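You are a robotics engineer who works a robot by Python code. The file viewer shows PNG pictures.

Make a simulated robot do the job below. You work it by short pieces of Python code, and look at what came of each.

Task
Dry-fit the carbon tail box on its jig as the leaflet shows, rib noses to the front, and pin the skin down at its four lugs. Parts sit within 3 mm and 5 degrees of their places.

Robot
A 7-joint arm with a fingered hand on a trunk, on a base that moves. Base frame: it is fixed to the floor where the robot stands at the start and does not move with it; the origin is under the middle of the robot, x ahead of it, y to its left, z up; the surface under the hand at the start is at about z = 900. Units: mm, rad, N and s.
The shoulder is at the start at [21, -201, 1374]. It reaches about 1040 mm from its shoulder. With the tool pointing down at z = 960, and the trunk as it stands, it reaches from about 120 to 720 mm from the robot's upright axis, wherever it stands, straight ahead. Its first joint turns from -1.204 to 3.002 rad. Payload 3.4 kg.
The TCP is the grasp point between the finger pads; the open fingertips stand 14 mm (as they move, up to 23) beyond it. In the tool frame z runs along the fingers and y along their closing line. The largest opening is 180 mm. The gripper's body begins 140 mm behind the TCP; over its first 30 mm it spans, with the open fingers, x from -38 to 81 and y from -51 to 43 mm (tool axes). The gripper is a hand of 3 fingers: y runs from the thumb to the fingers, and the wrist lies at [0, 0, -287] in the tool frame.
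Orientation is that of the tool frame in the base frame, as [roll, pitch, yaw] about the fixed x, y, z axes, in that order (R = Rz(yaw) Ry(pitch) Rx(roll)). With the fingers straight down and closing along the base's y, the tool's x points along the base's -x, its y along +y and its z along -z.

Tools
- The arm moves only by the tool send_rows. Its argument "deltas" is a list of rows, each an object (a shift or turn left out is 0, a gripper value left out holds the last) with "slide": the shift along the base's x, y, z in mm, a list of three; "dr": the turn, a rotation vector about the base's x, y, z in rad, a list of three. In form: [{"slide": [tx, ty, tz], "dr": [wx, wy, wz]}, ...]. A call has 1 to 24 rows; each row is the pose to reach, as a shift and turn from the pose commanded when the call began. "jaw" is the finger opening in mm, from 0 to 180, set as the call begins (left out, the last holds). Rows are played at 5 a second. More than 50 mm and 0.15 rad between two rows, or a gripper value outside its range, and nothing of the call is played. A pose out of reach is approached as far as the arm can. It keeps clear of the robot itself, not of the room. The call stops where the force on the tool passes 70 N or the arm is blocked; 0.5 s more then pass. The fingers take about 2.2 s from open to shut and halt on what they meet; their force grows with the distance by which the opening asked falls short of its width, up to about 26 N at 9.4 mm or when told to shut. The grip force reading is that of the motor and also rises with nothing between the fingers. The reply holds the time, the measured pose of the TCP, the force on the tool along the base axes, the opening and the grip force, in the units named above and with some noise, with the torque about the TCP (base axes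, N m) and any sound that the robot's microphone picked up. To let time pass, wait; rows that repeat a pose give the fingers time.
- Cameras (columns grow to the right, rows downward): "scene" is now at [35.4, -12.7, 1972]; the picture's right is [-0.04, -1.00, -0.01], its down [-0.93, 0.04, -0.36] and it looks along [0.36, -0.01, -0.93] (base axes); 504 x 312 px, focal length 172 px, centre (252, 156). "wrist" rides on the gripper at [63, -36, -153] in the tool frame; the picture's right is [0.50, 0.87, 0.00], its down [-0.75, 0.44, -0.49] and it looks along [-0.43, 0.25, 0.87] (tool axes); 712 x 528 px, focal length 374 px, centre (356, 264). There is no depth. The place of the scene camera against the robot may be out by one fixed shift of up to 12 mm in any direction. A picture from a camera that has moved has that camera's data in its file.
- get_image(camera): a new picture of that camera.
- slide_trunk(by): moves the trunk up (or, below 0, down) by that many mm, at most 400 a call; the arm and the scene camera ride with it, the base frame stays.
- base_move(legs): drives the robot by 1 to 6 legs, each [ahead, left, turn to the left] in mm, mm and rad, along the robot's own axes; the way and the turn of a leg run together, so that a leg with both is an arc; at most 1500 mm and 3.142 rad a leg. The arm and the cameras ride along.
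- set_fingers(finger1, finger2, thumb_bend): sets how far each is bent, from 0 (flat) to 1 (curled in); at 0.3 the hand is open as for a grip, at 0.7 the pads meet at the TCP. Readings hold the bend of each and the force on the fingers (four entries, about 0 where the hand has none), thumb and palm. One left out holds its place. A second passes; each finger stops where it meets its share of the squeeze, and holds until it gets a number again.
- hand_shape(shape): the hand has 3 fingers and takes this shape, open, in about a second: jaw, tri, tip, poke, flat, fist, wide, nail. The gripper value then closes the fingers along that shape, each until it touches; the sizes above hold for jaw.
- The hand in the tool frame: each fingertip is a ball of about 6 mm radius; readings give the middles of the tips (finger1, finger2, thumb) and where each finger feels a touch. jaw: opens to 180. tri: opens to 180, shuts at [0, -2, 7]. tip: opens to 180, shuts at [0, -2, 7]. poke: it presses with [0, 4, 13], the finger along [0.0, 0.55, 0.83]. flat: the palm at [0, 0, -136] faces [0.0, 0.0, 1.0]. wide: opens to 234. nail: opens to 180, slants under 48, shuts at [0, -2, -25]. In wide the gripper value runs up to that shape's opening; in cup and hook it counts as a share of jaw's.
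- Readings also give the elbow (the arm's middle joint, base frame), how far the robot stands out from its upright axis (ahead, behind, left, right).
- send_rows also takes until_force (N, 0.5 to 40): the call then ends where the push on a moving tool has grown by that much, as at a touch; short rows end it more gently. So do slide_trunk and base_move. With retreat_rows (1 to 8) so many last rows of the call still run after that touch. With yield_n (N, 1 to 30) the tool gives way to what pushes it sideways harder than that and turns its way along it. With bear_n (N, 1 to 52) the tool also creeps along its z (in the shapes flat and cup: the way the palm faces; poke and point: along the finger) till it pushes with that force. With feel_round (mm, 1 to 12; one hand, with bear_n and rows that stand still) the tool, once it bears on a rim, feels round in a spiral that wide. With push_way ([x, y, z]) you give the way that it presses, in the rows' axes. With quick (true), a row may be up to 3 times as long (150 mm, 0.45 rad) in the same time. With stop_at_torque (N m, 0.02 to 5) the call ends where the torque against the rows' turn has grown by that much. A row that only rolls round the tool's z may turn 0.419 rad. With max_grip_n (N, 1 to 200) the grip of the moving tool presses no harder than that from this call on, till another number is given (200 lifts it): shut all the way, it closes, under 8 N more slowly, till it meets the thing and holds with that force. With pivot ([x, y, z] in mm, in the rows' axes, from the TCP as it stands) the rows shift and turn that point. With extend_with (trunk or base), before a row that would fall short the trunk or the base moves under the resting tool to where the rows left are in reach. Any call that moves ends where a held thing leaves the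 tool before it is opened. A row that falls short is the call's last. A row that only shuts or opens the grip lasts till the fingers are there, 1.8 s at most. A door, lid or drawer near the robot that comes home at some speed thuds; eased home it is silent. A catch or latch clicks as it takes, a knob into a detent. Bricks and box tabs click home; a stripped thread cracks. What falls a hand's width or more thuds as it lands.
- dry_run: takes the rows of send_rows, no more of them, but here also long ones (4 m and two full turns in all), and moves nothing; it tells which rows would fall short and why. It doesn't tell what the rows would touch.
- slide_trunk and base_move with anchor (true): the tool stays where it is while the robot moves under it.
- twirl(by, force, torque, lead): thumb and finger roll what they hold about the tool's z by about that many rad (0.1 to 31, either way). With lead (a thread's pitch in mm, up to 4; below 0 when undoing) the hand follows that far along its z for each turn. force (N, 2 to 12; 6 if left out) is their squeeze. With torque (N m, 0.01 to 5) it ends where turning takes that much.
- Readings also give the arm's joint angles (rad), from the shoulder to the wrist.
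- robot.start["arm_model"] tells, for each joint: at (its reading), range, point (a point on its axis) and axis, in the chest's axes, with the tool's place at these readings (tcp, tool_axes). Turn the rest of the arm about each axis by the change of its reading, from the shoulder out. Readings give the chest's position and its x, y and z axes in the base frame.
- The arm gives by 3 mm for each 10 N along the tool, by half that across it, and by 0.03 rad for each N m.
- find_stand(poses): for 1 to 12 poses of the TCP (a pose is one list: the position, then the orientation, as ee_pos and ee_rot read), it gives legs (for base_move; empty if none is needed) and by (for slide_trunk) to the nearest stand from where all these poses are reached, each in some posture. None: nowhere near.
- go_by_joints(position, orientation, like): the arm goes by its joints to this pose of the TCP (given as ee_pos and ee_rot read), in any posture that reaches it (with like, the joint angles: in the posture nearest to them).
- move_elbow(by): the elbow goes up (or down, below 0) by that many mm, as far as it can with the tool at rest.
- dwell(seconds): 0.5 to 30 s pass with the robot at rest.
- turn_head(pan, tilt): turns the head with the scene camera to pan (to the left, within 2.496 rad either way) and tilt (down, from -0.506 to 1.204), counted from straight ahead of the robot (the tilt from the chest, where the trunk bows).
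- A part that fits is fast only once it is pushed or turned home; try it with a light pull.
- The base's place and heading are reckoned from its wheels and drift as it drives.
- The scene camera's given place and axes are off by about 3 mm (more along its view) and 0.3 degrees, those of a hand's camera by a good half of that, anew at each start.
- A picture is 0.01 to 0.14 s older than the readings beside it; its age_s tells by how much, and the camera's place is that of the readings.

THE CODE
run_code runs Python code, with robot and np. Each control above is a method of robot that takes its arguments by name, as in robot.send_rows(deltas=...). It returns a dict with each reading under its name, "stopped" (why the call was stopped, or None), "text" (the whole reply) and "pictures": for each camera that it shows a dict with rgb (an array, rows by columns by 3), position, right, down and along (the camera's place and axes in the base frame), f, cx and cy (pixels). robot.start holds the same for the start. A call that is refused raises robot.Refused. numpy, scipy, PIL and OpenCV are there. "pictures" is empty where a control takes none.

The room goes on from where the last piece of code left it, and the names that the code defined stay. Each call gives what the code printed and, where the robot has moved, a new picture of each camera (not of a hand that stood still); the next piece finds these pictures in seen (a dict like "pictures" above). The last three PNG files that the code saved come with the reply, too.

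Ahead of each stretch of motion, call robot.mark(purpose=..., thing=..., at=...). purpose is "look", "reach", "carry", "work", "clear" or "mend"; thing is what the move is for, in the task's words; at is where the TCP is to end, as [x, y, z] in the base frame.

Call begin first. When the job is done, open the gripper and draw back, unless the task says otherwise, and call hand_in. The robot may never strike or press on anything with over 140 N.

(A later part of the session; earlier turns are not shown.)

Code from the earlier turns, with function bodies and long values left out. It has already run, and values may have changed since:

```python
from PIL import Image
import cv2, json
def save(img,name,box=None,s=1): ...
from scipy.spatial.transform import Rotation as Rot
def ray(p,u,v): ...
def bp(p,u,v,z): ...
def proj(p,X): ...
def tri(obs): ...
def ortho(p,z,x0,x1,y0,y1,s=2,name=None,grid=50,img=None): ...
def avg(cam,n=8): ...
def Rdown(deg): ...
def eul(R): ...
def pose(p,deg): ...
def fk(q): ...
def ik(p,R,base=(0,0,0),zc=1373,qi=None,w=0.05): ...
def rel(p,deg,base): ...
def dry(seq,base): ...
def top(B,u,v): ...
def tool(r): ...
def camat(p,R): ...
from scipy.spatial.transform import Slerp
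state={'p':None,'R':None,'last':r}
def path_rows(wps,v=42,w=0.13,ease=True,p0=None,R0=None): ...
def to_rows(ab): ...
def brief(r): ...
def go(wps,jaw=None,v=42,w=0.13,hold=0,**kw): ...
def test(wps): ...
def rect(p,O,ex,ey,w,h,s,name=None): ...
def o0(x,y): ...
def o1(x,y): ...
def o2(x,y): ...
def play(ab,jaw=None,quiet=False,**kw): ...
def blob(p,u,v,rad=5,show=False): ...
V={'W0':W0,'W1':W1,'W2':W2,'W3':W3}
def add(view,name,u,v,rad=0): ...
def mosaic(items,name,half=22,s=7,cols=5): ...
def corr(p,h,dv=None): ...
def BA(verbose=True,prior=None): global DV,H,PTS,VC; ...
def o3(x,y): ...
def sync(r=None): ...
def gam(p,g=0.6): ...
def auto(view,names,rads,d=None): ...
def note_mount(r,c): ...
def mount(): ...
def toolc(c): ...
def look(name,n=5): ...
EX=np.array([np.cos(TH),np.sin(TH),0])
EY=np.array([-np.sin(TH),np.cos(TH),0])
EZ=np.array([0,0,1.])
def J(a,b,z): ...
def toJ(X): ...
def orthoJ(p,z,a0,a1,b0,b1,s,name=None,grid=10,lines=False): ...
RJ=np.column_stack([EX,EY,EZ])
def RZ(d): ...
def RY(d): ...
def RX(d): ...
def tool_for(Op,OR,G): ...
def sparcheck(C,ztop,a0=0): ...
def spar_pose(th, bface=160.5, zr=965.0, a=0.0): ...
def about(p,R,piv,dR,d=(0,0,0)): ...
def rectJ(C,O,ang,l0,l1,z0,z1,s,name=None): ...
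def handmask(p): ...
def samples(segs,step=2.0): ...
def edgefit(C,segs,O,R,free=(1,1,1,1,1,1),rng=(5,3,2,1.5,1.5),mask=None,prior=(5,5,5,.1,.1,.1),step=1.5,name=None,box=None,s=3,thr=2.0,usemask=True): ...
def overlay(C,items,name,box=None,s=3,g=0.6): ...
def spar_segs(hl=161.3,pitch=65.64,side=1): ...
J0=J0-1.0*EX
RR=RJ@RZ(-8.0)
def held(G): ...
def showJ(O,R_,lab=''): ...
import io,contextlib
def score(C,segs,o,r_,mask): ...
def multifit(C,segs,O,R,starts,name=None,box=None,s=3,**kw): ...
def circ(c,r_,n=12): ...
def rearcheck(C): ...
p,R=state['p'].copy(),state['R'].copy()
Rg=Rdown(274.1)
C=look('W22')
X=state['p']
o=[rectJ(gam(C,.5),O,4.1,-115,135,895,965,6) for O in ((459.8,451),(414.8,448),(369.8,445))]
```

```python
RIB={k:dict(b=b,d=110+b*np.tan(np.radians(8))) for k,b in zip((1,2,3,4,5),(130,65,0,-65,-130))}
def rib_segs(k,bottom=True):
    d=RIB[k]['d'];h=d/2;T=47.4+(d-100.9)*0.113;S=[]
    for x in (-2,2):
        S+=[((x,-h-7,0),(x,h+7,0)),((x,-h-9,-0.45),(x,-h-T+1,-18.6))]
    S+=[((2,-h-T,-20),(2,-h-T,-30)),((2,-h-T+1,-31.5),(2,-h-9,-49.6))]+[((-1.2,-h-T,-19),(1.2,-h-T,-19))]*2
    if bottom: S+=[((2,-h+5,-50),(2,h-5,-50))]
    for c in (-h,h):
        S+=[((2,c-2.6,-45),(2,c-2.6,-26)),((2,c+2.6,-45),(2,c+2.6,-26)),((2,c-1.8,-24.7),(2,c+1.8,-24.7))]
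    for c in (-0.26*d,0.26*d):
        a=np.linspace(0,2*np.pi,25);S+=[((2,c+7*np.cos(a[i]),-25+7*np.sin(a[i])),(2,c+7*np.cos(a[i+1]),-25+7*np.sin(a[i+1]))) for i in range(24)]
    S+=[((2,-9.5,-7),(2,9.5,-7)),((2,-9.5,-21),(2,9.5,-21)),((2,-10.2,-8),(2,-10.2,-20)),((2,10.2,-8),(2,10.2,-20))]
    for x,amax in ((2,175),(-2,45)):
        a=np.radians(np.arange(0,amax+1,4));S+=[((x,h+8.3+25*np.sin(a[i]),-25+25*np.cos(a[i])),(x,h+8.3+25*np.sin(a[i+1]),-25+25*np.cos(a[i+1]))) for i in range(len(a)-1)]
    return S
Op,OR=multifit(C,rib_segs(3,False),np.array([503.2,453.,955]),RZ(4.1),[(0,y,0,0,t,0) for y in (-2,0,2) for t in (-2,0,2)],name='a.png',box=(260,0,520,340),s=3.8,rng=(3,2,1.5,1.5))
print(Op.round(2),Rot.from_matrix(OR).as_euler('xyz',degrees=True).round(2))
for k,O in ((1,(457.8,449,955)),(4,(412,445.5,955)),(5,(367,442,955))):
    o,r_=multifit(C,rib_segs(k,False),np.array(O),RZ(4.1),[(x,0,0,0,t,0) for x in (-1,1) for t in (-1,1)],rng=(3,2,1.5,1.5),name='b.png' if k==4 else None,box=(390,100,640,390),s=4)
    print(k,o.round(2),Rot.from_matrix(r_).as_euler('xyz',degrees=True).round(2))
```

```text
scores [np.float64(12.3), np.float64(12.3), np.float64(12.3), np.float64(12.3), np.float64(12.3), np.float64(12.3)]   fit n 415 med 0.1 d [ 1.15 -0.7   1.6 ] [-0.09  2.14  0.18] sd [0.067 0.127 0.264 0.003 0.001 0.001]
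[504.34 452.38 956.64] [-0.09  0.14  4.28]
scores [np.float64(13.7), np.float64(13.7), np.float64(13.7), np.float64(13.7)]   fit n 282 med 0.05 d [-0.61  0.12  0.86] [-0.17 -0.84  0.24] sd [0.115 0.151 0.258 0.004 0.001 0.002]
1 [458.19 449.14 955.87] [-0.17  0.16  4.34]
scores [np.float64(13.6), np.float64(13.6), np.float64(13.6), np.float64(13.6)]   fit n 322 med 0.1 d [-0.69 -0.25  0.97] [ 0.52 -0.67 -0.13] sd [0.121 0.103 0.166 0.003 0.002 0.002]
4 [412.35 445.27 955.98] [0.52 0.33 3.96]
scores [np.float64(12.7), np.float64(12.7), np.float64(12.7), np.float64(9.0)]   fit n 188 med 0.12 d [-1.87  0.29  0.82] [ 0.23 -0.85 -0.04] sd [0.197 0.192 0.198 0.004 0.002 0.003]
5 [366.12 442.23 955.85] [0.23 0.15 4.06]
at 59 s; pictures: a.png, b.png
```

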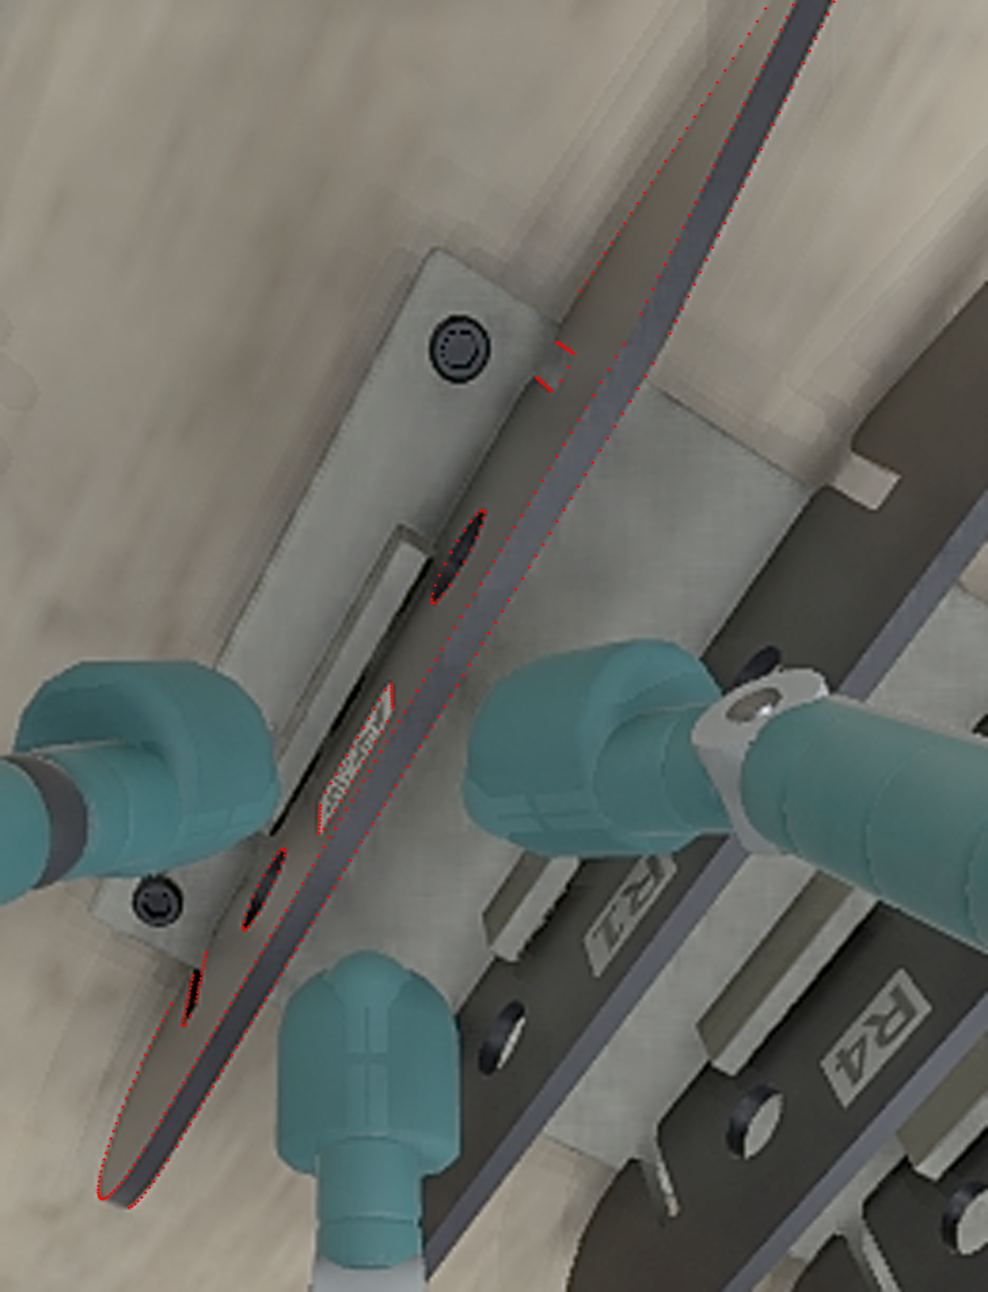

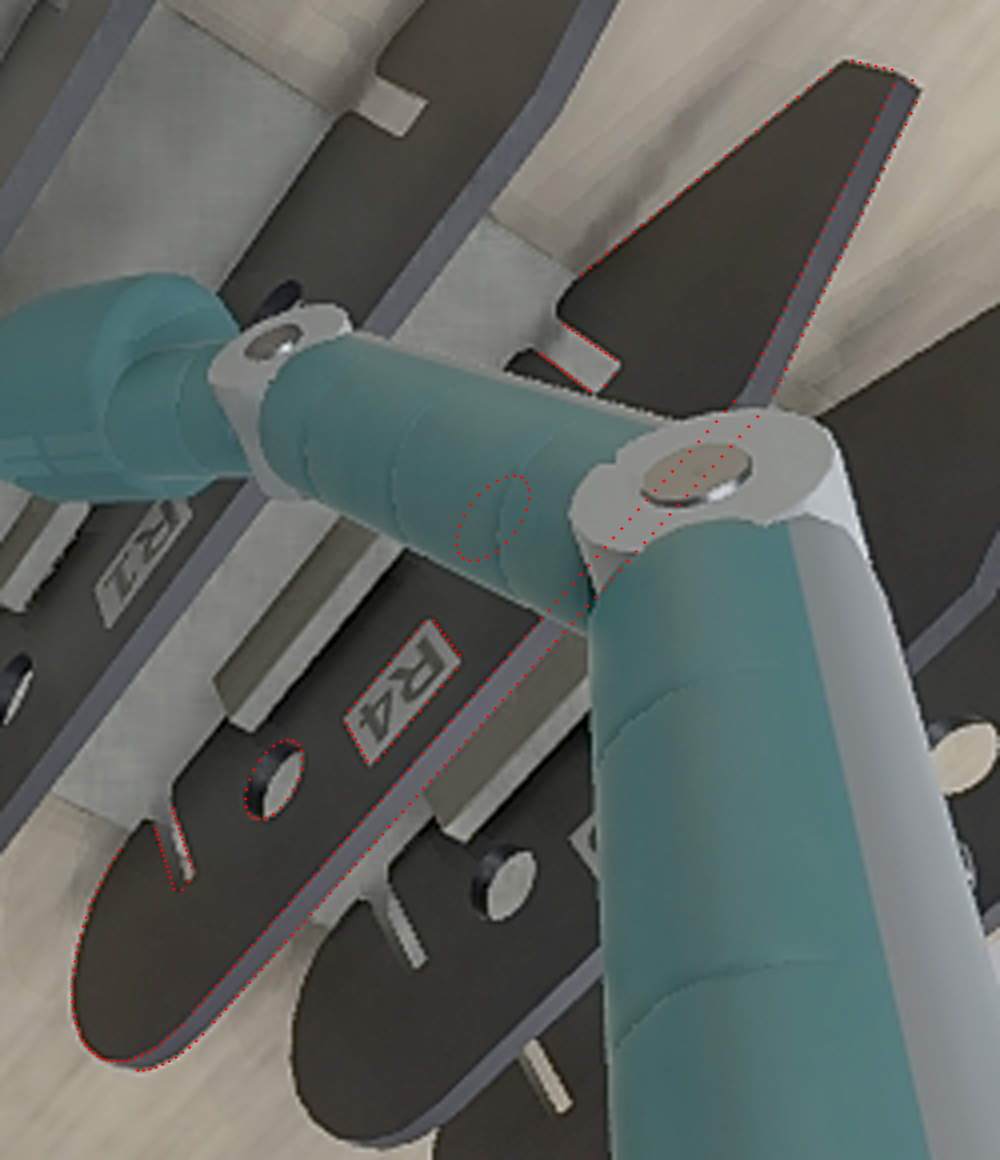

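```python
RACK={3:(504.3,452.4),1:(458.2,449.1),4:(412.3,445.3),5:(366.1,442.2),2:(320.2,438.8)}
GR=np.array([-1.0,-2.0,-12.5])
def grip_rib(k,Op,OR):
    tp=Op+OR@GR;yaw=np.degrees(np.arctan2(OR[1,0],OR[0,0]))+270;Rg=Rdown(yaw)
    robot.mark(purpose='reach',thing='rib R%d'%k,at=list(map(float,tp)))
    r=go([((tp[0],tp[1],min(state['p'][2]-5,968)),Rg),(tp,Rg)],v=12,until_force=4,quiet=True)
    if r['stopped']: return False
    r=play([(state['p'],state['R'])]*2,jaw=0)
    return True
ok=grip_rib(3,Op,OR)
C=look('W23')
Op,OR=multifit(C,rib_segs(3,False),Op,OR,[(x,0,z,0,0,0) for x in (-1.5,0,1.5) for z in (-2,0,2)],name='a.png',box=(240,0,560,400),s=3.2,rng=(3,2,1.5,1.5))
print(Op.round(2),Rot.from_matrix(OR).as_euler('xyz',degrees=True).round(2))
G=(state['R'].T@(Op-state['p']),state['R'].T@OR);print(G)
```

```text
t 63.0 p [502.7 448.6 943.1] yaw 274.29 z [ 0.002  0.009 -1.   ] F [-0.6, 0.4, -0.1] M [0.0, 0.03, 0.02] open 5.4 gf 25.7 stop None
   q [0.939, 0.689, -1.002, 1.583, -2.053, 1.684, 1.204] tips [[2.5, 3.7, 5.9], [-3.7, 3.6, 6.4], [-0.1, -7.4, 5.6]] ff [0.0, 0.0, 0.1, 0.1, 24.6, 0.1] base [-30.4, 309.9, 0.555]
    ['mean force: [-0.09, 0.12, 0.33]', 'touch: [-, -, [0.3, -4.3, 4.7]]', "joints allow a turn about the tool's z of: [2.094, -4.189]"]
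W23 tool [502.  448.2 943. ] yaw 274.29 [ 0.0033  0.0078 -1.    ]
scores [np.float64(13.3), np.float64(13.3), np.float64(13.3), np.float64(13.3), np.float64(13.3), np.float64(13.3)]   fit n 374 med 0.1 d [ 1.05 -0.2  -2.05] [ 0.08 -0.63 -0.1 ] sd [0.054 0.095 0.21  0.003 0.001 0.001]
[503.91 452.15 956.59] [-0.01 -0.49  4.18]
(array([ -3.90365312,  -2.21872637, -13.52524773]), array([[ 0.0019165 , -0.99996928, -0.00760029],
       [-0.99998708, -0.00195221,  0.00469341],
       [-0.0047081 ,  0.0075912 , -0.9999601 ]]))
at 63 s; pictures: scene, wrist, a.png
```

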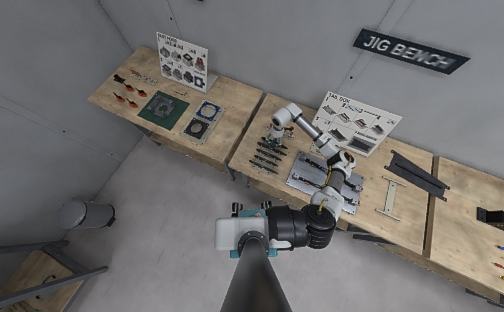

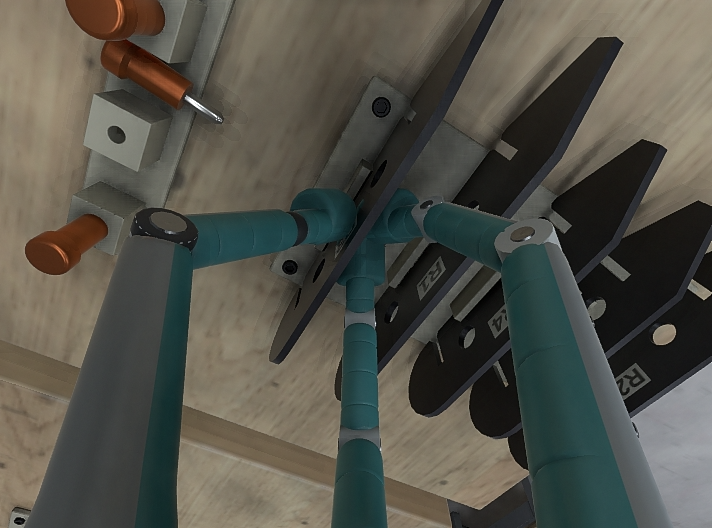

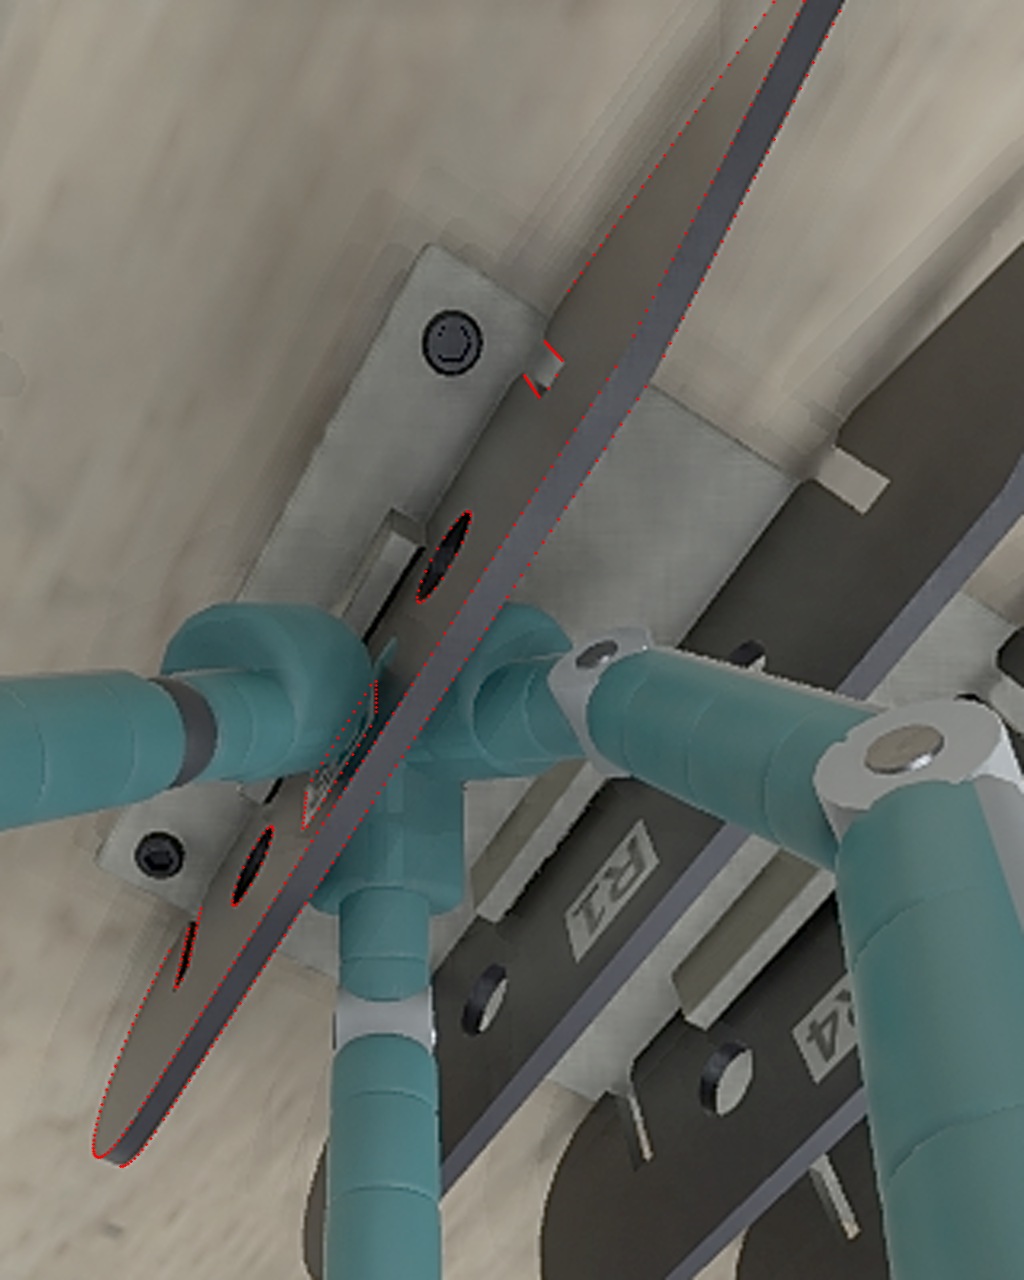

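```python
RRIB=RJ@RZ(90)
def rib_target(k,z,off=(0,0)): return J(RIB[k]['d']/2+off[0],RIB[k]['b']+off[1],z),RRIB
def carry_rib(k,G):
    p,R=state['p'].copy(),state['R'].copy()
    pt,Rt=tool_for(*rib_target(k,1024),G)
    robot.mark(purpose='carry',thing='rib R%d'%k,at=list(map(float,pt-[0,0,60])))
    sl=Slerp([0,1],Rot.from_matrix(np.array([R,Rt])))
    def mid(f,z,g): q=p+(pt-p)*f;q[2]=z;return q,sl(g).as_matrix()
    wps=[(p+[0,0,35],R),mid(0.03,1008,0.0),mid(0.15,1036,0.12),mid(0.55,1042,0.6),mid(0.93,1032,1.0),(pt,Rt)]
    return go(wps,v=32,w=0.115,hold=2)
r=carry_rib(3,G)
C=look('W24')
Op,OR=multifit(C,rib_segs(3),*held(G),[(0,0,0,x,t,y) for y in (-3,-1.5,0,1.5,3) for t in (-2,2) for x in (0,)],rng=(5,3,2,1.5,1.5));showJ(Op,OR)
def spar_top(hl,pitch,ymin=-999,ymax=999,side=1):
    S=[];c=[i*pitch for i in range(-2,3)];e=[-hl]+[v for x in c for v in (x-4.6,x+4.6)]+[hl]
    for i in range(0,len(e),2):
        for x in (-2,2): S.append(((x,e[i]+1,0),(x,e[i+1]-1,0)))
    for y in e[1:-1]: S+= [((-1.2,y,0),(1.2,y,0))]*4
    if side:
        for y in c: S+=[((2*side,y+2.5,-7),(2*side,y+2.5,-23)),((2*side,y-2.5,-7),(2*side,y-2.5,-23)),((2*side,y-1.8,-25.3),(2*side,y+1.8,-25.3))]
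    return S
FS=spar_top(160,65);RS=spar_top(161.3,65.64,side=0)
overlay(C,[(rib_segs(3),Op,OR),(FS,J(0,0,964.5),RJ),(RS,J(110,0,964.5),RR)],'a.png',None,2)
```

```text
t 67.3 p [ 435.3   51.1 1011.6] yaw 4.53 z [-0.006 -0.001 -1.   ] F [0.6, 0.4, -0.4] M [-0.03, 0.0, 0.01] open 5.3 gf 26.1 stop None
   q [0.695, 1.909, -1.122, 2.11, -1.545, 1.103, -0.834] tips [[2.5, 3.7, 5.9], [-3.7, 3.6, 6.4], [-0.1, -7.4, 5.6]] ff [0.1, 0.1, 0.1, 0.0, 24.9, 0.0] base [-30.4, 309.9, 0.555]
    ['mean force: [0.08, 0.27, -0.86]', 'touch: [-, -, [0.4, -3.8, 5.6]]', "joints allow a turn about the tool's z of: [3.84, -2.094]"]
W24 tool [ 436.5   52.1 1010.9] yaw 4.56 [-3.2e-03 -4.0e-04 -1.0e+00]
scores [np.float64(13.1), np.float64(13.1), np.float64(13.1), np.float64(13.1), np.float64(13.1), np.float64(13.1)]   fit n 412 med 0.09 d [-0.54 -0.19 -0.06] [0.4  0.09 0.12] sd [0.054 0.078 0.167 0.002 0.001 0.001]
 J [  56.5    -1.57 1024.39] rot xyz [ 0.16 -2.17 88.77]
at 67 s; pictures: scene, wrist, a.png
```

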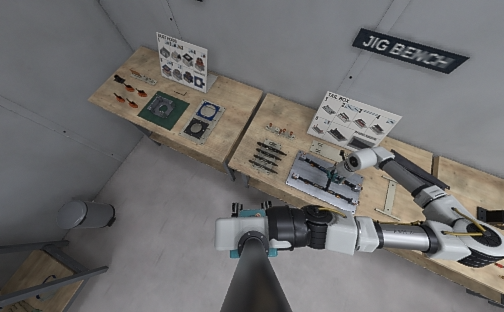

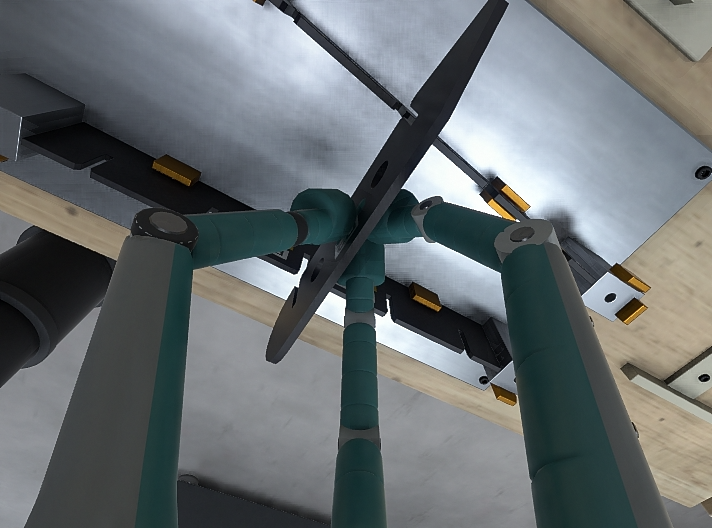

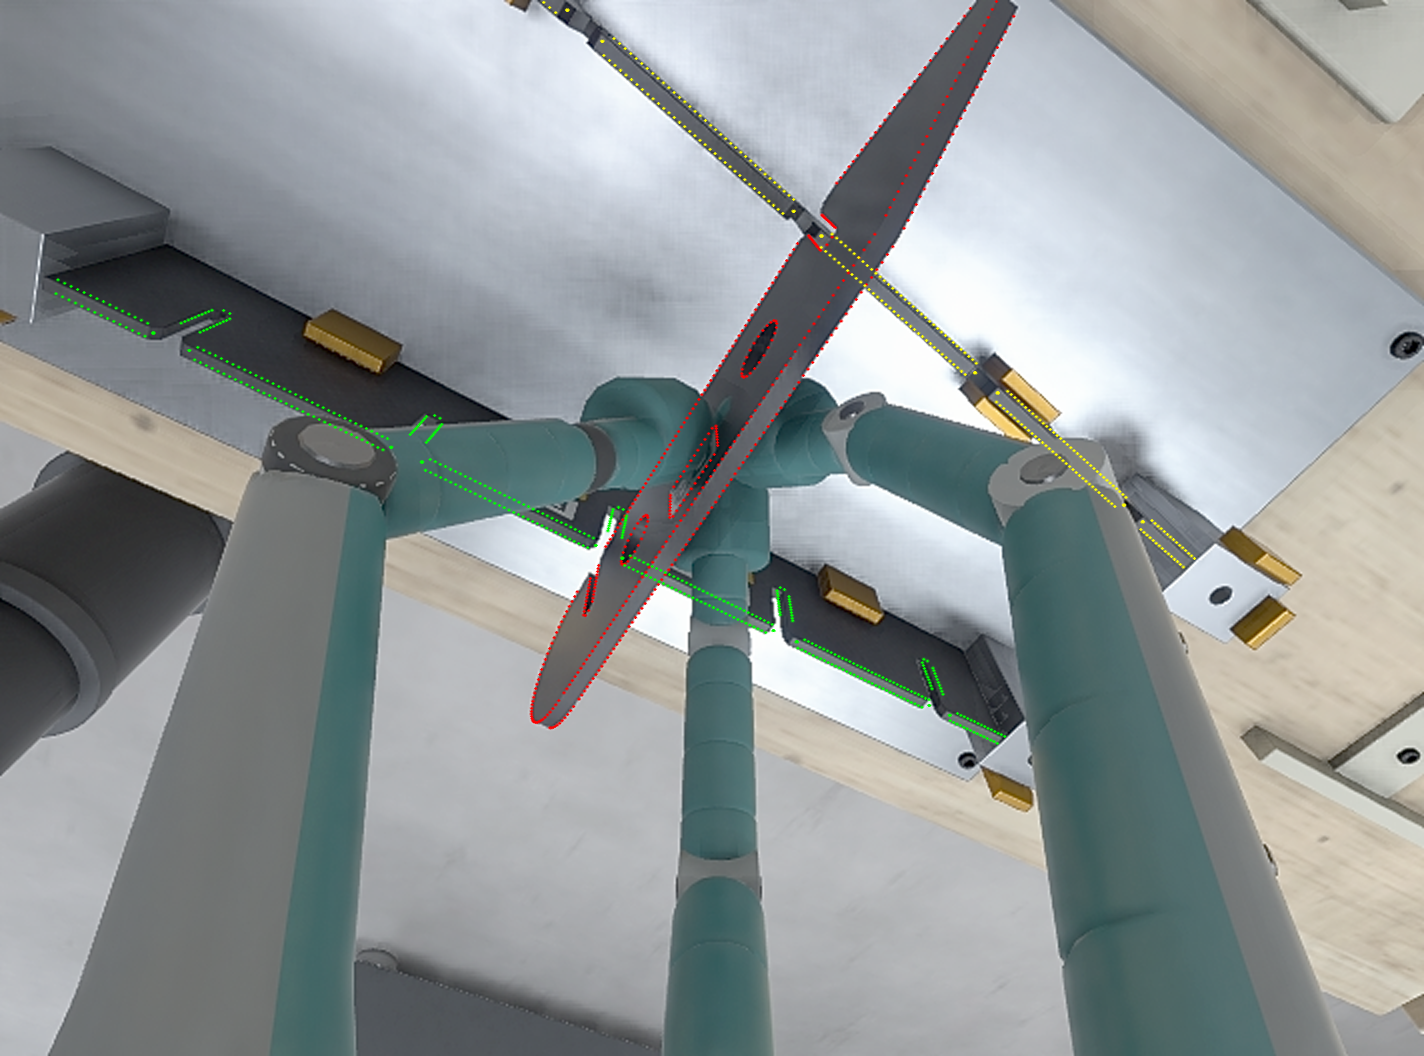

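```python
def xf(segs,O,R_): return [(tuple(np.array(O)+R_@np.array(a)),tuple(np.array(O)+R_@np.array(b))) for a,b in segs]
def rib_mask(C,k,O,R_,m,dil=5):
    h=RIB[k]['d']/2;T=47.4+(2*h-100.9)*0.113
    out=[(-h-8,0),(-h-T,-19),(-h-T,-31),(-h-8,-50)]+[(h+8.3+25*np.sin(a),-25+25*np.cos(a)) for a in np.linspace(np.pi,0,12)]
    X=np.array([O+R_@np.array([x,y,z]) for x in (-2,2) for y,z in out]);X=X[(X-C['position'])@C['along']>15]
    if len(X)<3: return m
    hull=cv2.convexHull(np.clip(proj(C,X),-3000,3000).astype(np.float32)).astype(np.int32)
    t=np.zeros(m.shape,np.uint8);cv2.fillPoly(t,[hull],1)
    return m|(cv2.dilate(t,np.ones((dil,dil)))>0)
PLACED=[]
SPB=[0.3,-0.4]
def jigfit(C,heldrib=None,name=None,sep=True):
    m=handmask(C)
    if heldrib: m=rib_mask(C,*heldrib,m)
    for k in PLACED: m=rib_mask(C,k,*rib_target(k,964.5),m,dil=9)
    segs=xf(FS,(0,SPB[0],0),np.eye(3))+xf(RS,(110,SPB[1],0),RZ(-8))
    best=None
    for d in [(0,0,0),(2,0,0),(-2,0,0),(0,2.5,0),(0,-2.5,0),(2,2.5,0),(2,-2.5,0),(-2,2.5,0),(-2,-2.5,0)]:
        with contextlib.redirect_stdout(io.StringIO()) as b:
            o,r_=edgefit(C,segs,J(d[0],d[1],964.5),RJ,mask=m,prior=(4,4,2,.002,.002,.004),rng=(3,2,1.5,1.5))
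        sc=score(C,segs,o,r_,m)
        if best is None or sc>best[0]: best=(sc,o,r_,b.getvalue())
    sc,o,r_,txt=best;print(' jig score',round(sc,1),txt,end='');showJ(o,r_,' jig')
    res=[]
    for sg,O_,R_ in ((FS,(0,SPB[0],0),np.eye(3)),(RS,(110,SPB[1],0),RZ(-8))):
        with contextlib.redirect_stdout(io.StringIO()) as b:
            o2,r2=edgefit(C,sg,o+r_@np.array(O_),r_@R_,free=(1,1,0,0,0,0),mask=m,rng=(2,1.5))
        res.append((o2,r2));print('   spar dev',(r_.T@(o2-o)-O_).round(2),end='')
    print()
    if name:
        it=[(FS,*res[0]),(RS,*res[1])]
        if heldrib: it=[(rib_segs(heldrib[0]),heldrib[1],heldrib[2])]+it
        overlay(C,it,name,(0,0,712,420),2.1)
    return o,r_,res
def slots(k,res):
    i=RIB[k]['b']/65
    return res[0][0]+res[0][1]@np.array([0,65*i,0]),res[1][0]+res[1][1]@np.array([0,65.64*i,0])
def report(k,Op,OR,jf):
    f,re=slots(k,jf[2]);h=RIB[k]['d']/2
    ef=jf[1].T@(Op+OR@np.array([0,h,-50])-f);er=jf[1].T@(Op+OR@np.array([0,-h,-50])-re)
    tl=Rot.from_matrix((jf[1]@RZ(90)).T@OR).as_euler('xyz',degrees=True)
    print(' slot mouth error front',ef.round(2),'rear',er.round(2),'pitch,tilt,yaw',tl.round(2),'gap',np.linalg.norm(f-re).round(2),RIB[k]['d'].round(2))
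    return ef,er,tl
def rib_goal(k,jf,dz):
    f,re=slots(k,jf[2]);y=(f-re);y[2]=0;y/=np.linalg.norm(y);Rr=np.column_stack([np.cross(y,EZ),y,EZ])
    return (f+re)/2+[0,0,dz],Rr
jf=jigfit(C,(3,Op,OR),'a.png');report(3,Op,OR,jf);
```

```text
jig score 13.0   fit n 436 med 0.2 d [1.3  0.99 0.21] [ 0.27  0.64 -0.16] sd [0.032 0.078 0.067 0.001 0.003 0.   ]
 jig J [-7.0000e-01  9.9000e-01  9.6471e+02] rot xyz [ 0.27  0.64 -0.15]
   spar dev [-0.01  0.02  0.  ]   spar dev [0.13 0.85 0.  ]
 slot mouth error front [2.02 0.24 9.89] rear [ 1.86 -1.93 10.83] pitch,tilt,yaw [-0.49 -1.92 -1.05] gap 110.14 110.0
at 67 s; pictures: a.png
```

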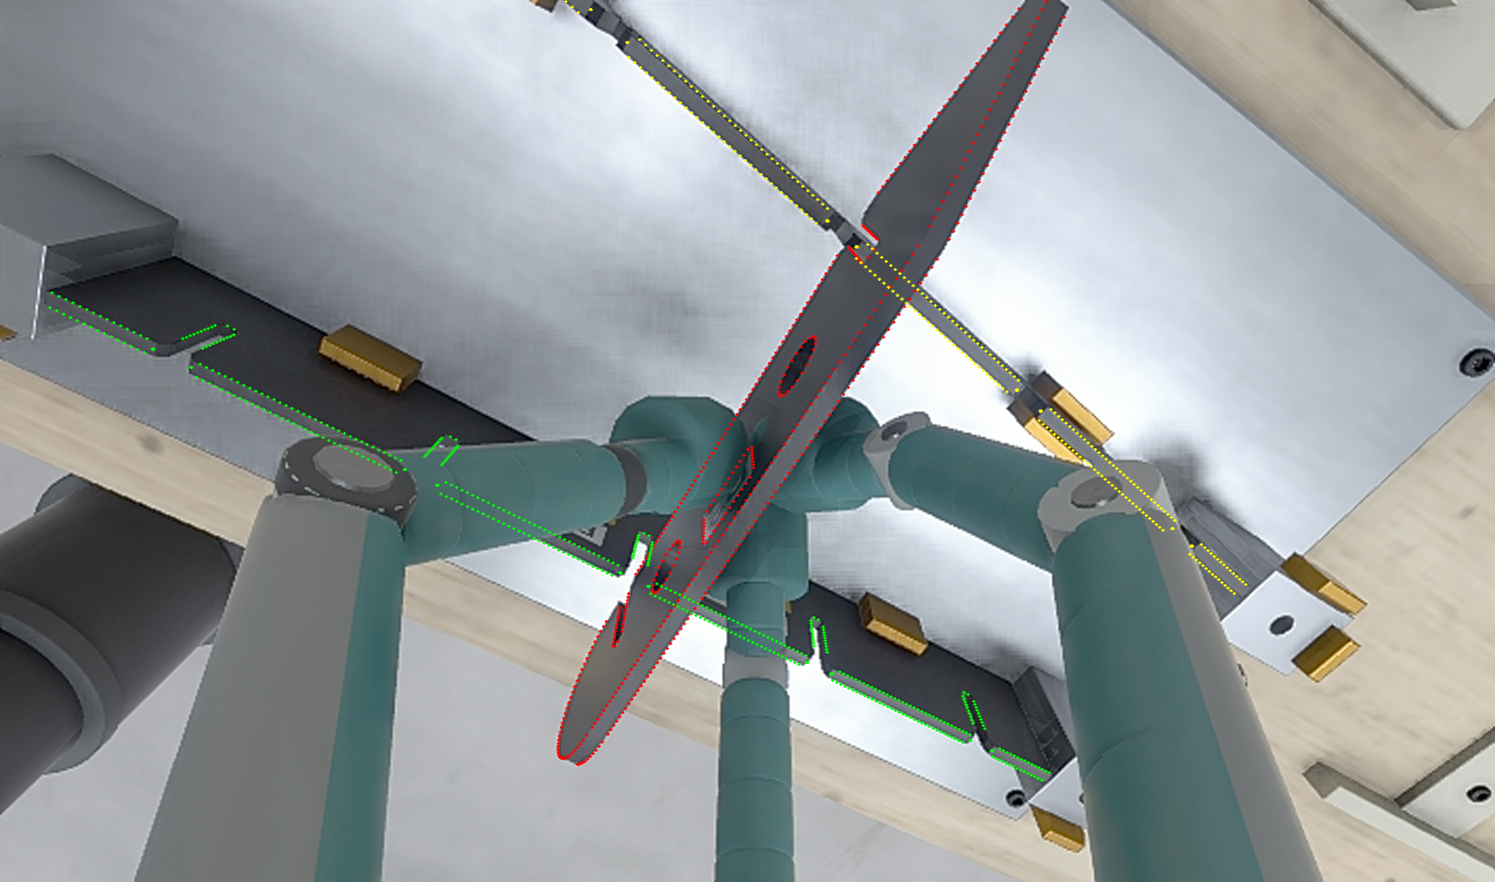

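```python
SPB=[0.3,0.2]
def measure(k,name,G,wide=False,pic='a.png'):
    C=look(name)
    st=[(0,0,0,x,t,y) for y in (-3,-1.5,0,1.5,3) for t in (-2,2) for x in (0,)] if wide else [(0,0,0,0,0,0),(0,0,0,0,1.5,1),(0,0,0,0,-1.5,-1),(0,0,0,2,0,0),(0,0,0,-2,0,0)]
    Op,OR=multifit(C,rib_segs(k),*held(G),st,rng=(5,3,2,1.5,1.5))
    jf=jigfit(C,(k,Op,OR),pic);e=report(k,Op,OR,jf)
    return (state['R'].T@(Op-state['p']),state['R'].T@OR),jf,e
G=(state['R'].T@(Op-state['p']),state['R'].T@OR)
r=go([tool_for(*rib_goal(3,jf,53),G)],v=3,w=0.015,hold=1)
G,jf,e=measure(3,'W25',G)
```

```text
t 68.6 p [ 432.7   53.8 1004.8] yaw 5.73 z [-0.003 -0.036 -0.999] F [-0.5, -0.8, -0.7] M [0.02, 0.03, 0.0] open 5.3 gf 26.0 stop None
   q [0.679, 1.876, -1.098, 2.126, -1.602, 1.141, -0.789] tips [[2.5, 3.7, 5.9], [-3.7, 3.6, 6.4], [-0.1, -7.4, 5.6]] ff [0.0, 0.1, 0.0, 0.0, 25.1, 0.1] base [-30.4, 309.9, 0.555]
    ['touch: [-, -, [0.2, -3.3, 4.1]]', "joints allow a turn about the tool's z of: [3.665, -2.094]"]
W25 tool [ 432.4   53.1 1003.1] yaw 5.71 [-0.0014 -0.0373 -0.9993]
scores [np.float64(12.8), np.float64(12.8), np.float64(12.8), np.float64(12.8), np.float64(12.8)]   fit n 396 med 0.08 d [-0.06  0.01 -0.18] [-1.95 -0.04 -0.03] sd [0.056 0.092 0.173 0.002 0.001 0.001]
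 jig score 13.4   fit n 498 med 0.19 d [ 0.06  2.05 -0.51] [ 0.09  0.54 -0.07] sd [0.022 0.058 0.055 0.001 0.002 0.   ]
 jig J [-1.9400e+00 -4.5000e-01  9.6399e+02] rot xyz [ 0.09  0.54 -0.07]
   spar dev [-0.03  0.17 -0.  ]   spar dev [ 0.01 -0.07 -0.  ]
 slot mouth error front [-0.81  0.19  2.53] rear [-0.85  0.46  3.07] pitch,tilt,yaw [-0.28 -0.01 -0.04] gap 110.04 110.0
at 69 s; pictures: scene, wrist, a.png
```

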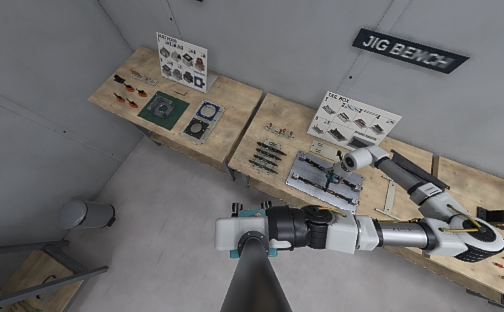

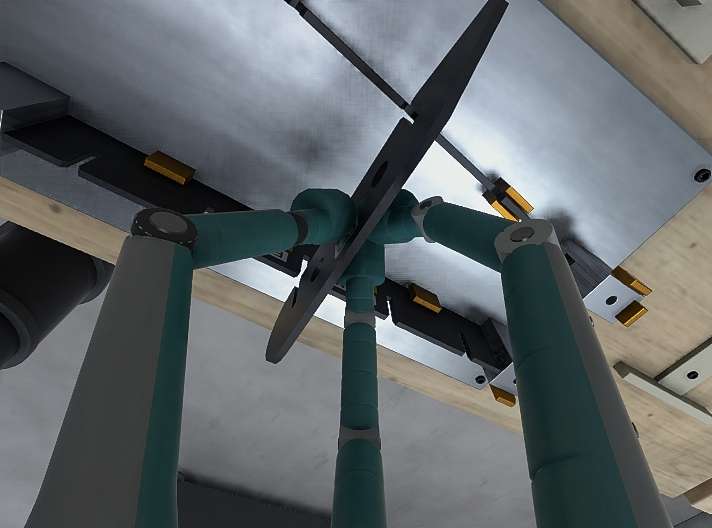

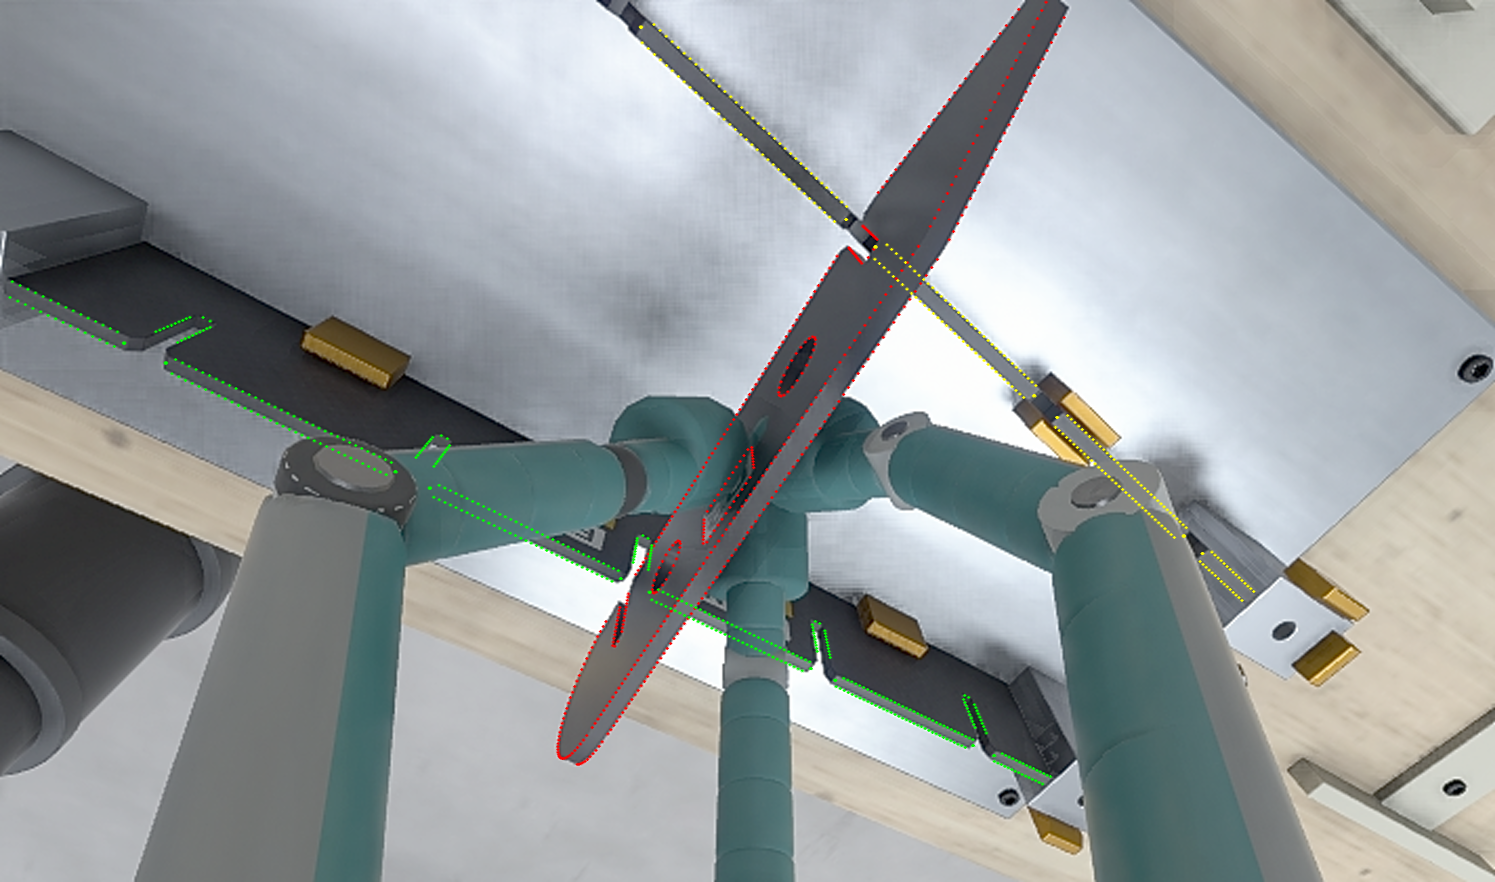

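```python
def insert_rib(k,G,jf,start,force=8):
    ds=[d for d in (50,46,41,36,31,27,24,21,17,12,7,3.5,1,-0.8,-2.2) if d<start-1]
    return play([tool_for(*rib_goal(k,jf,d),G) for d in ds],until_force=force)
r=insert_rib(3,G,jf,53)
G,jf,e=measure(3,'W26',G)
```

```text
t 71.9 p [432.6  54.3 951.6] yaw 5.73 z [ 0.003 -0.046 -0.999] F [-0.8, 0.5, 2.9] M [-0.03, -0.02, -0.01] open 5.4 gf 25.7 stop None
   q [0.621, 1.792, -1.154, 2.079, -1.709, 1.065, -0.737] tips [[2.5, 3.7, 5.9], [-3.7, 3.6, 6.4], [-0.5, -6.1, 4.1]] ff [0.0, 0.0, 0.0, 0.1, 25.3, 0.0] base [-30.4, 309.9, 0.555]
    ['touch: [-, -, [-0.2, -3.4, 5.0]]', "joints allow a turn about the tool's z of: [3.665, -2.269]"]
W26 tool [434.   54.9 950.6] yaw 5.65 [ 0.0012 -0.045  -0.999 ]
scores [np.float64(11.9), np.float64(11.9), np.float64(11.9), np.float64(11.9), np.float64(11.9)]   fit n 399 med 0.1 d [-0.25  0.28  0.04] [ 0.09 -1.84 -0.96] sd [0.051 0.093 0.173 0.002 0.001 0.001]
 jig score 13.6   fit n 478 med 0.19 d [-0.99  1.82  0.39] [-0.09  0.37  0.  ] sd [0.021 0.079 0.035 0.    0.001 0.   ]
 jig J [ -0.99   1.82 964.89] rot xyz [-0.09  0.37  0.  ]
   spar dev [-0.03  0.06 -0.  ]   spar dev [-0.01 -0.15 -0.  ]
 slot mouth error front [ 1.000e-02 -3.800e-01 -5.082e+01] rear [-1.000e-02 -3.000e-01 -5.053e+01] pitch,tilt,yaw [-0.15 -0.08 -0.12] gap 110.02 110.0
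at 72 s; pictures: scene, wrist, a.png
```

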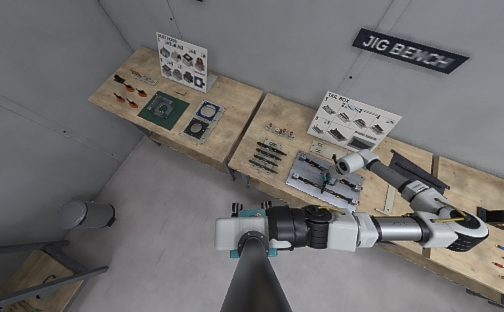

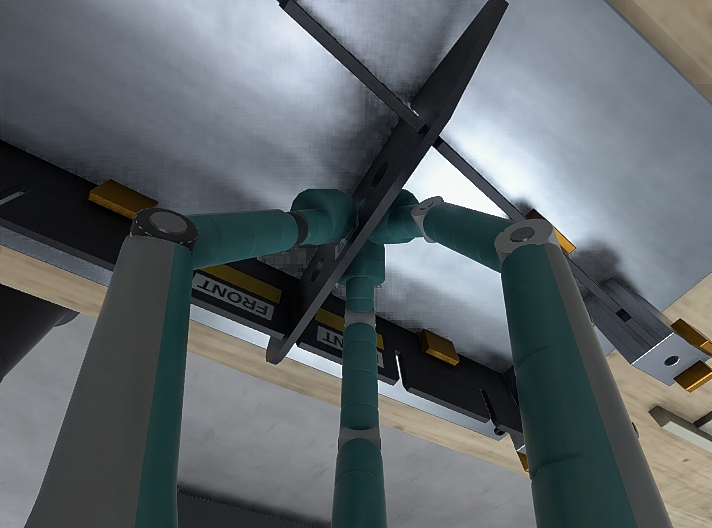

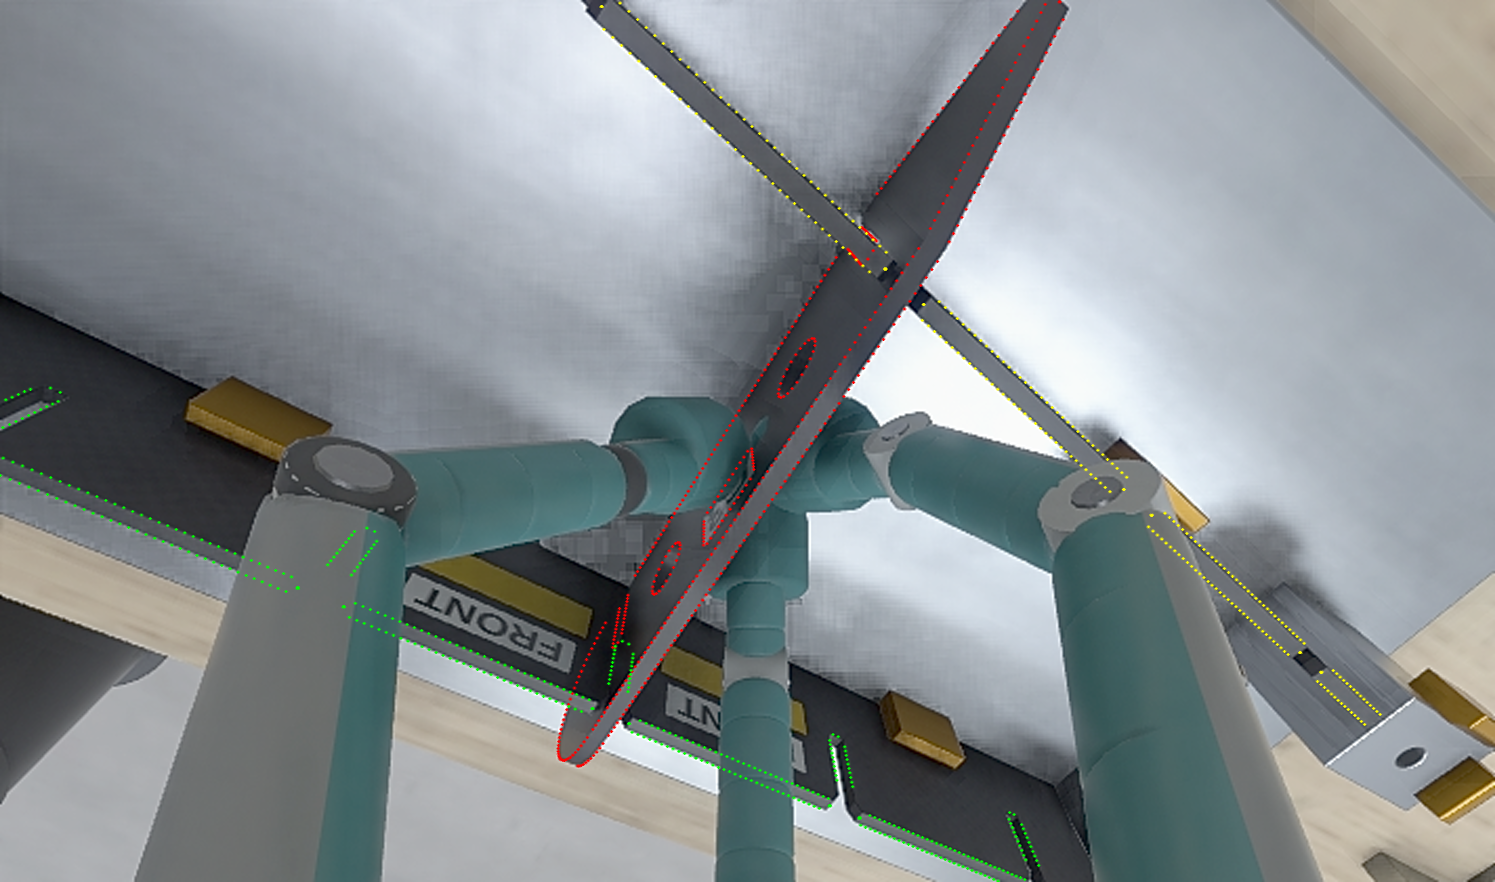

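```python
PLACED.append(3);GROT=[G[1]]
J0=J0-1.0*EX+0.7*EY
def release_and_reach(kprev,k):
    p,R=state['p'].copy(),state['R'].copy()
    robot.mark(purpose='clear',thing='rib R%d'%kprev,at=list(map(float,p+[0,0,45])))
    play([(p,R)],jaw=24,quiet=True)
    Rg=Rdown(274.2);tp=np.array([*RACK[k],956.])+RZ(4.2)@GR
    robot.mark(purpose='reach',thing='rib R%d'%k,at=list(map(float,tp)))
    hov=np.array([tp[0],tp[1],984.])
    sl=Slerp([0,1],Rot.from_matrix(np.array([R,Rg])))
    def mid(f,z,g): q=p+(hov-p)*f;q[2]=z;return q,sl(g).as_matrix()
    r=go([(p+[0,0,36],R),mid(0.08,1010,0.08),mid(0.5,1018,0.55),mid(0.93,1003,1),(hov,Rg)],v=40,w=0.135,hold=1)
    C=look('h%d'%k)
    Op,OR=multifit(C,rib_segs(k,False),np.array([*RACK[k],956.]),RZ(4.2),[(x,y,0,0,0,0) for x in (-2,0,2) for y in (-2,2)],rng=(3,2,1.5,1.5),name='b.png',box=(240,0,560,400),s=2.5)
    print(Op.round(2),Rot.from_matrix(OR).as_euler('xyz',degrees=True).round(2))
    return Op,OR
def fetch(kprev,k):
    Op,OR=release_and_reach(kprev,k)
    assert np.linalg.norm(Op-[*RACK[k],956])<5
    assert grip_rib(k,Op,OR)
    assert 3.8<state['last']['opening']<8
    C=look('g%d'%k)
    Op,OR=multifit(C,rib_segs(k,False),Op,OR,[(x,0,z,0,0,0) for x in (-1.5,0,1.5) for z in (-2,2)],rng=(3,2,1.5,1.5))
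    G=(state['R'].T@(Op-state['p']),Rot.from_matrix(np.array(GROT)).mean().as_matrix());print(G[0])
    r=carry_rib(k,G)
    return measure(k,'c%d'%k,G,wide=True)
G,jf,e=fetch(3,1)
```

```text
t 77.0 p [458.1 446.7 982.7] yaw 274.23 z [-0.002 -0.008 -1.   ] F [0.6, 0.6, 0.5] M [0.0, 0.03, -0.01] open 23.8 gf 0.1 stop None
   q [0.949, 0.689, -0.981, 1.731, -2.023, 1.796, 1.333] tips [[16.5, 8.6, 7.2], [-15.8, 9.2, 7.2], [-0.2, -17.9, 6.6]] ff [0.0, 0.0, 0.0, 0.1, 0.0, 0.0] base [-30.4, 309.9, 0.555]
    ["joints allow a turn about the tool's z of: [1.745, -4.363]"]
h1 tool [457.3 445.7 982.7] yaw 274.14 [-0.0014 -0.0088 -1.    ]
scores [np.float64(12.8), np.float64(12.8), np.float64(12.8), np.float64(12.8), np.float64(7.4), np.float64(7.2)]   fit n 441 med 0.09 d [ 1.47  1.71 -0.95] [-0.14  0.08  0.05] sd [0.056 0.132 0.263 0.003 0.001 0.001]
[457.69 448.77 955.05] [-0.14  0.08  4.25]
t 80.9 p [457.  448.  942.6] yaw 274.17 z [ 0.003  0.005 -1.   ] F [-1.3, 0.0, 0.9] M [-0.03, 0.08, 0.05] open 4.7 gf 25.8 stop None
   q [0.894, 0.689, -1.004, 1.707, -2.07, 1.712, 1.312] tips [[2.9, 4.8, 7.2], [-4.1, 3.9, 6.0], [-0.1, -6.4, 5.2]] ff [0.0, 0.1, 0.0, 0.0, 25.2, 0.0] base [-30.4, 309.9, 0.555]
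    ['mean force: [-0.53, -0.17, 0.23]', 'touch: [-, -, [-0.5, -3.9, 5.0]]', "joints allow a turn about the tool's z of: [1.92, -4.363]"]
g1 tool [455.5 447.5 941.9] yaw 274.28 [-2.0e-04  5.9e-03 -1.0e+00]
scores [np.float64(13.0), np.float64(13.0), np.float64(13.0), np.float64(13.0), np.float64(12.2), np.float64(7.7)]   fit n 359 med 0.09 d [1.3  0.38 2.85] [ 0.73 -0.73  0.  ] sd [0.049 0.11  0.184 0.002 0.001 0.001]
[ -1.55651586  -2.04758342 -13.96515357]
t 85.3 p [ 433.5  181.8 1012.2] yaw 5.9 z [ 0.006 -0.038 -0.999] F [-0.5, -0.1, -0.7] M [0.02, 0.0, 0.01] open 4.6 gf 26.5 stop None
   q [0.867, 1.48, -1.044, 2.157, -1.742, 1.496, -0.447] tips [[1.7, 4.3, 7.3], [-4.1, 3.9, 6.0], [-0.2, -5.9, 4.7]] ff [0.0, 0.0, 0.1, 0.1, 25.8, 0.1] base [-30.4, 309.9, 0.555]
    ['mean force: [-0.05, 0.26, -0.67]', 'touch: [-, -, [-0.5, -3.4, 5.6]]', "joints allow a turn about the tool's z of: [3.316, -2.443]"]
c1 tool [ 432.8  181.9 1011.8] yaw 5.94 [ 0.005  -0.04   -0.9992]
scores [np.float64(12.7), np.float64(12.7), np.float64(12.7), np.float64(12.7), np.float64(12.7), np.float64(12.7)]   fit n 433 med 0.12 d [-1.66 -0.12  0.46] [ 0.67 -1.07 -1.26] sd [0.054 0.073 0.133 0.002 0.001 0.001]
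 jig score 11.8   fit n 402 med 0.21 d [0.01 1.46 1.17] [-0.06  0.49 -0.  ] sd [0.033 0.093 0.082 0.001 0.002 0.   ]
 jig J [ 1.0000e-02 -1.0400e+00  9.6567e+02] rot xyz [-0.06  0.49 -0.  ]
   spar dev [-0.01 -0.09 -0.  ]   spar dev [0.02 0.08 0.  ]
 slot mouth error front [ 0.88  1.48 11.45] rear [ 0.83 -0.94 10.94] pitch,tilt,yaw [ 0.23 -3.39 -1.06] gap 128.3 128.27
at 85 s; pictures: scene, wrist, b.png, a.png
```

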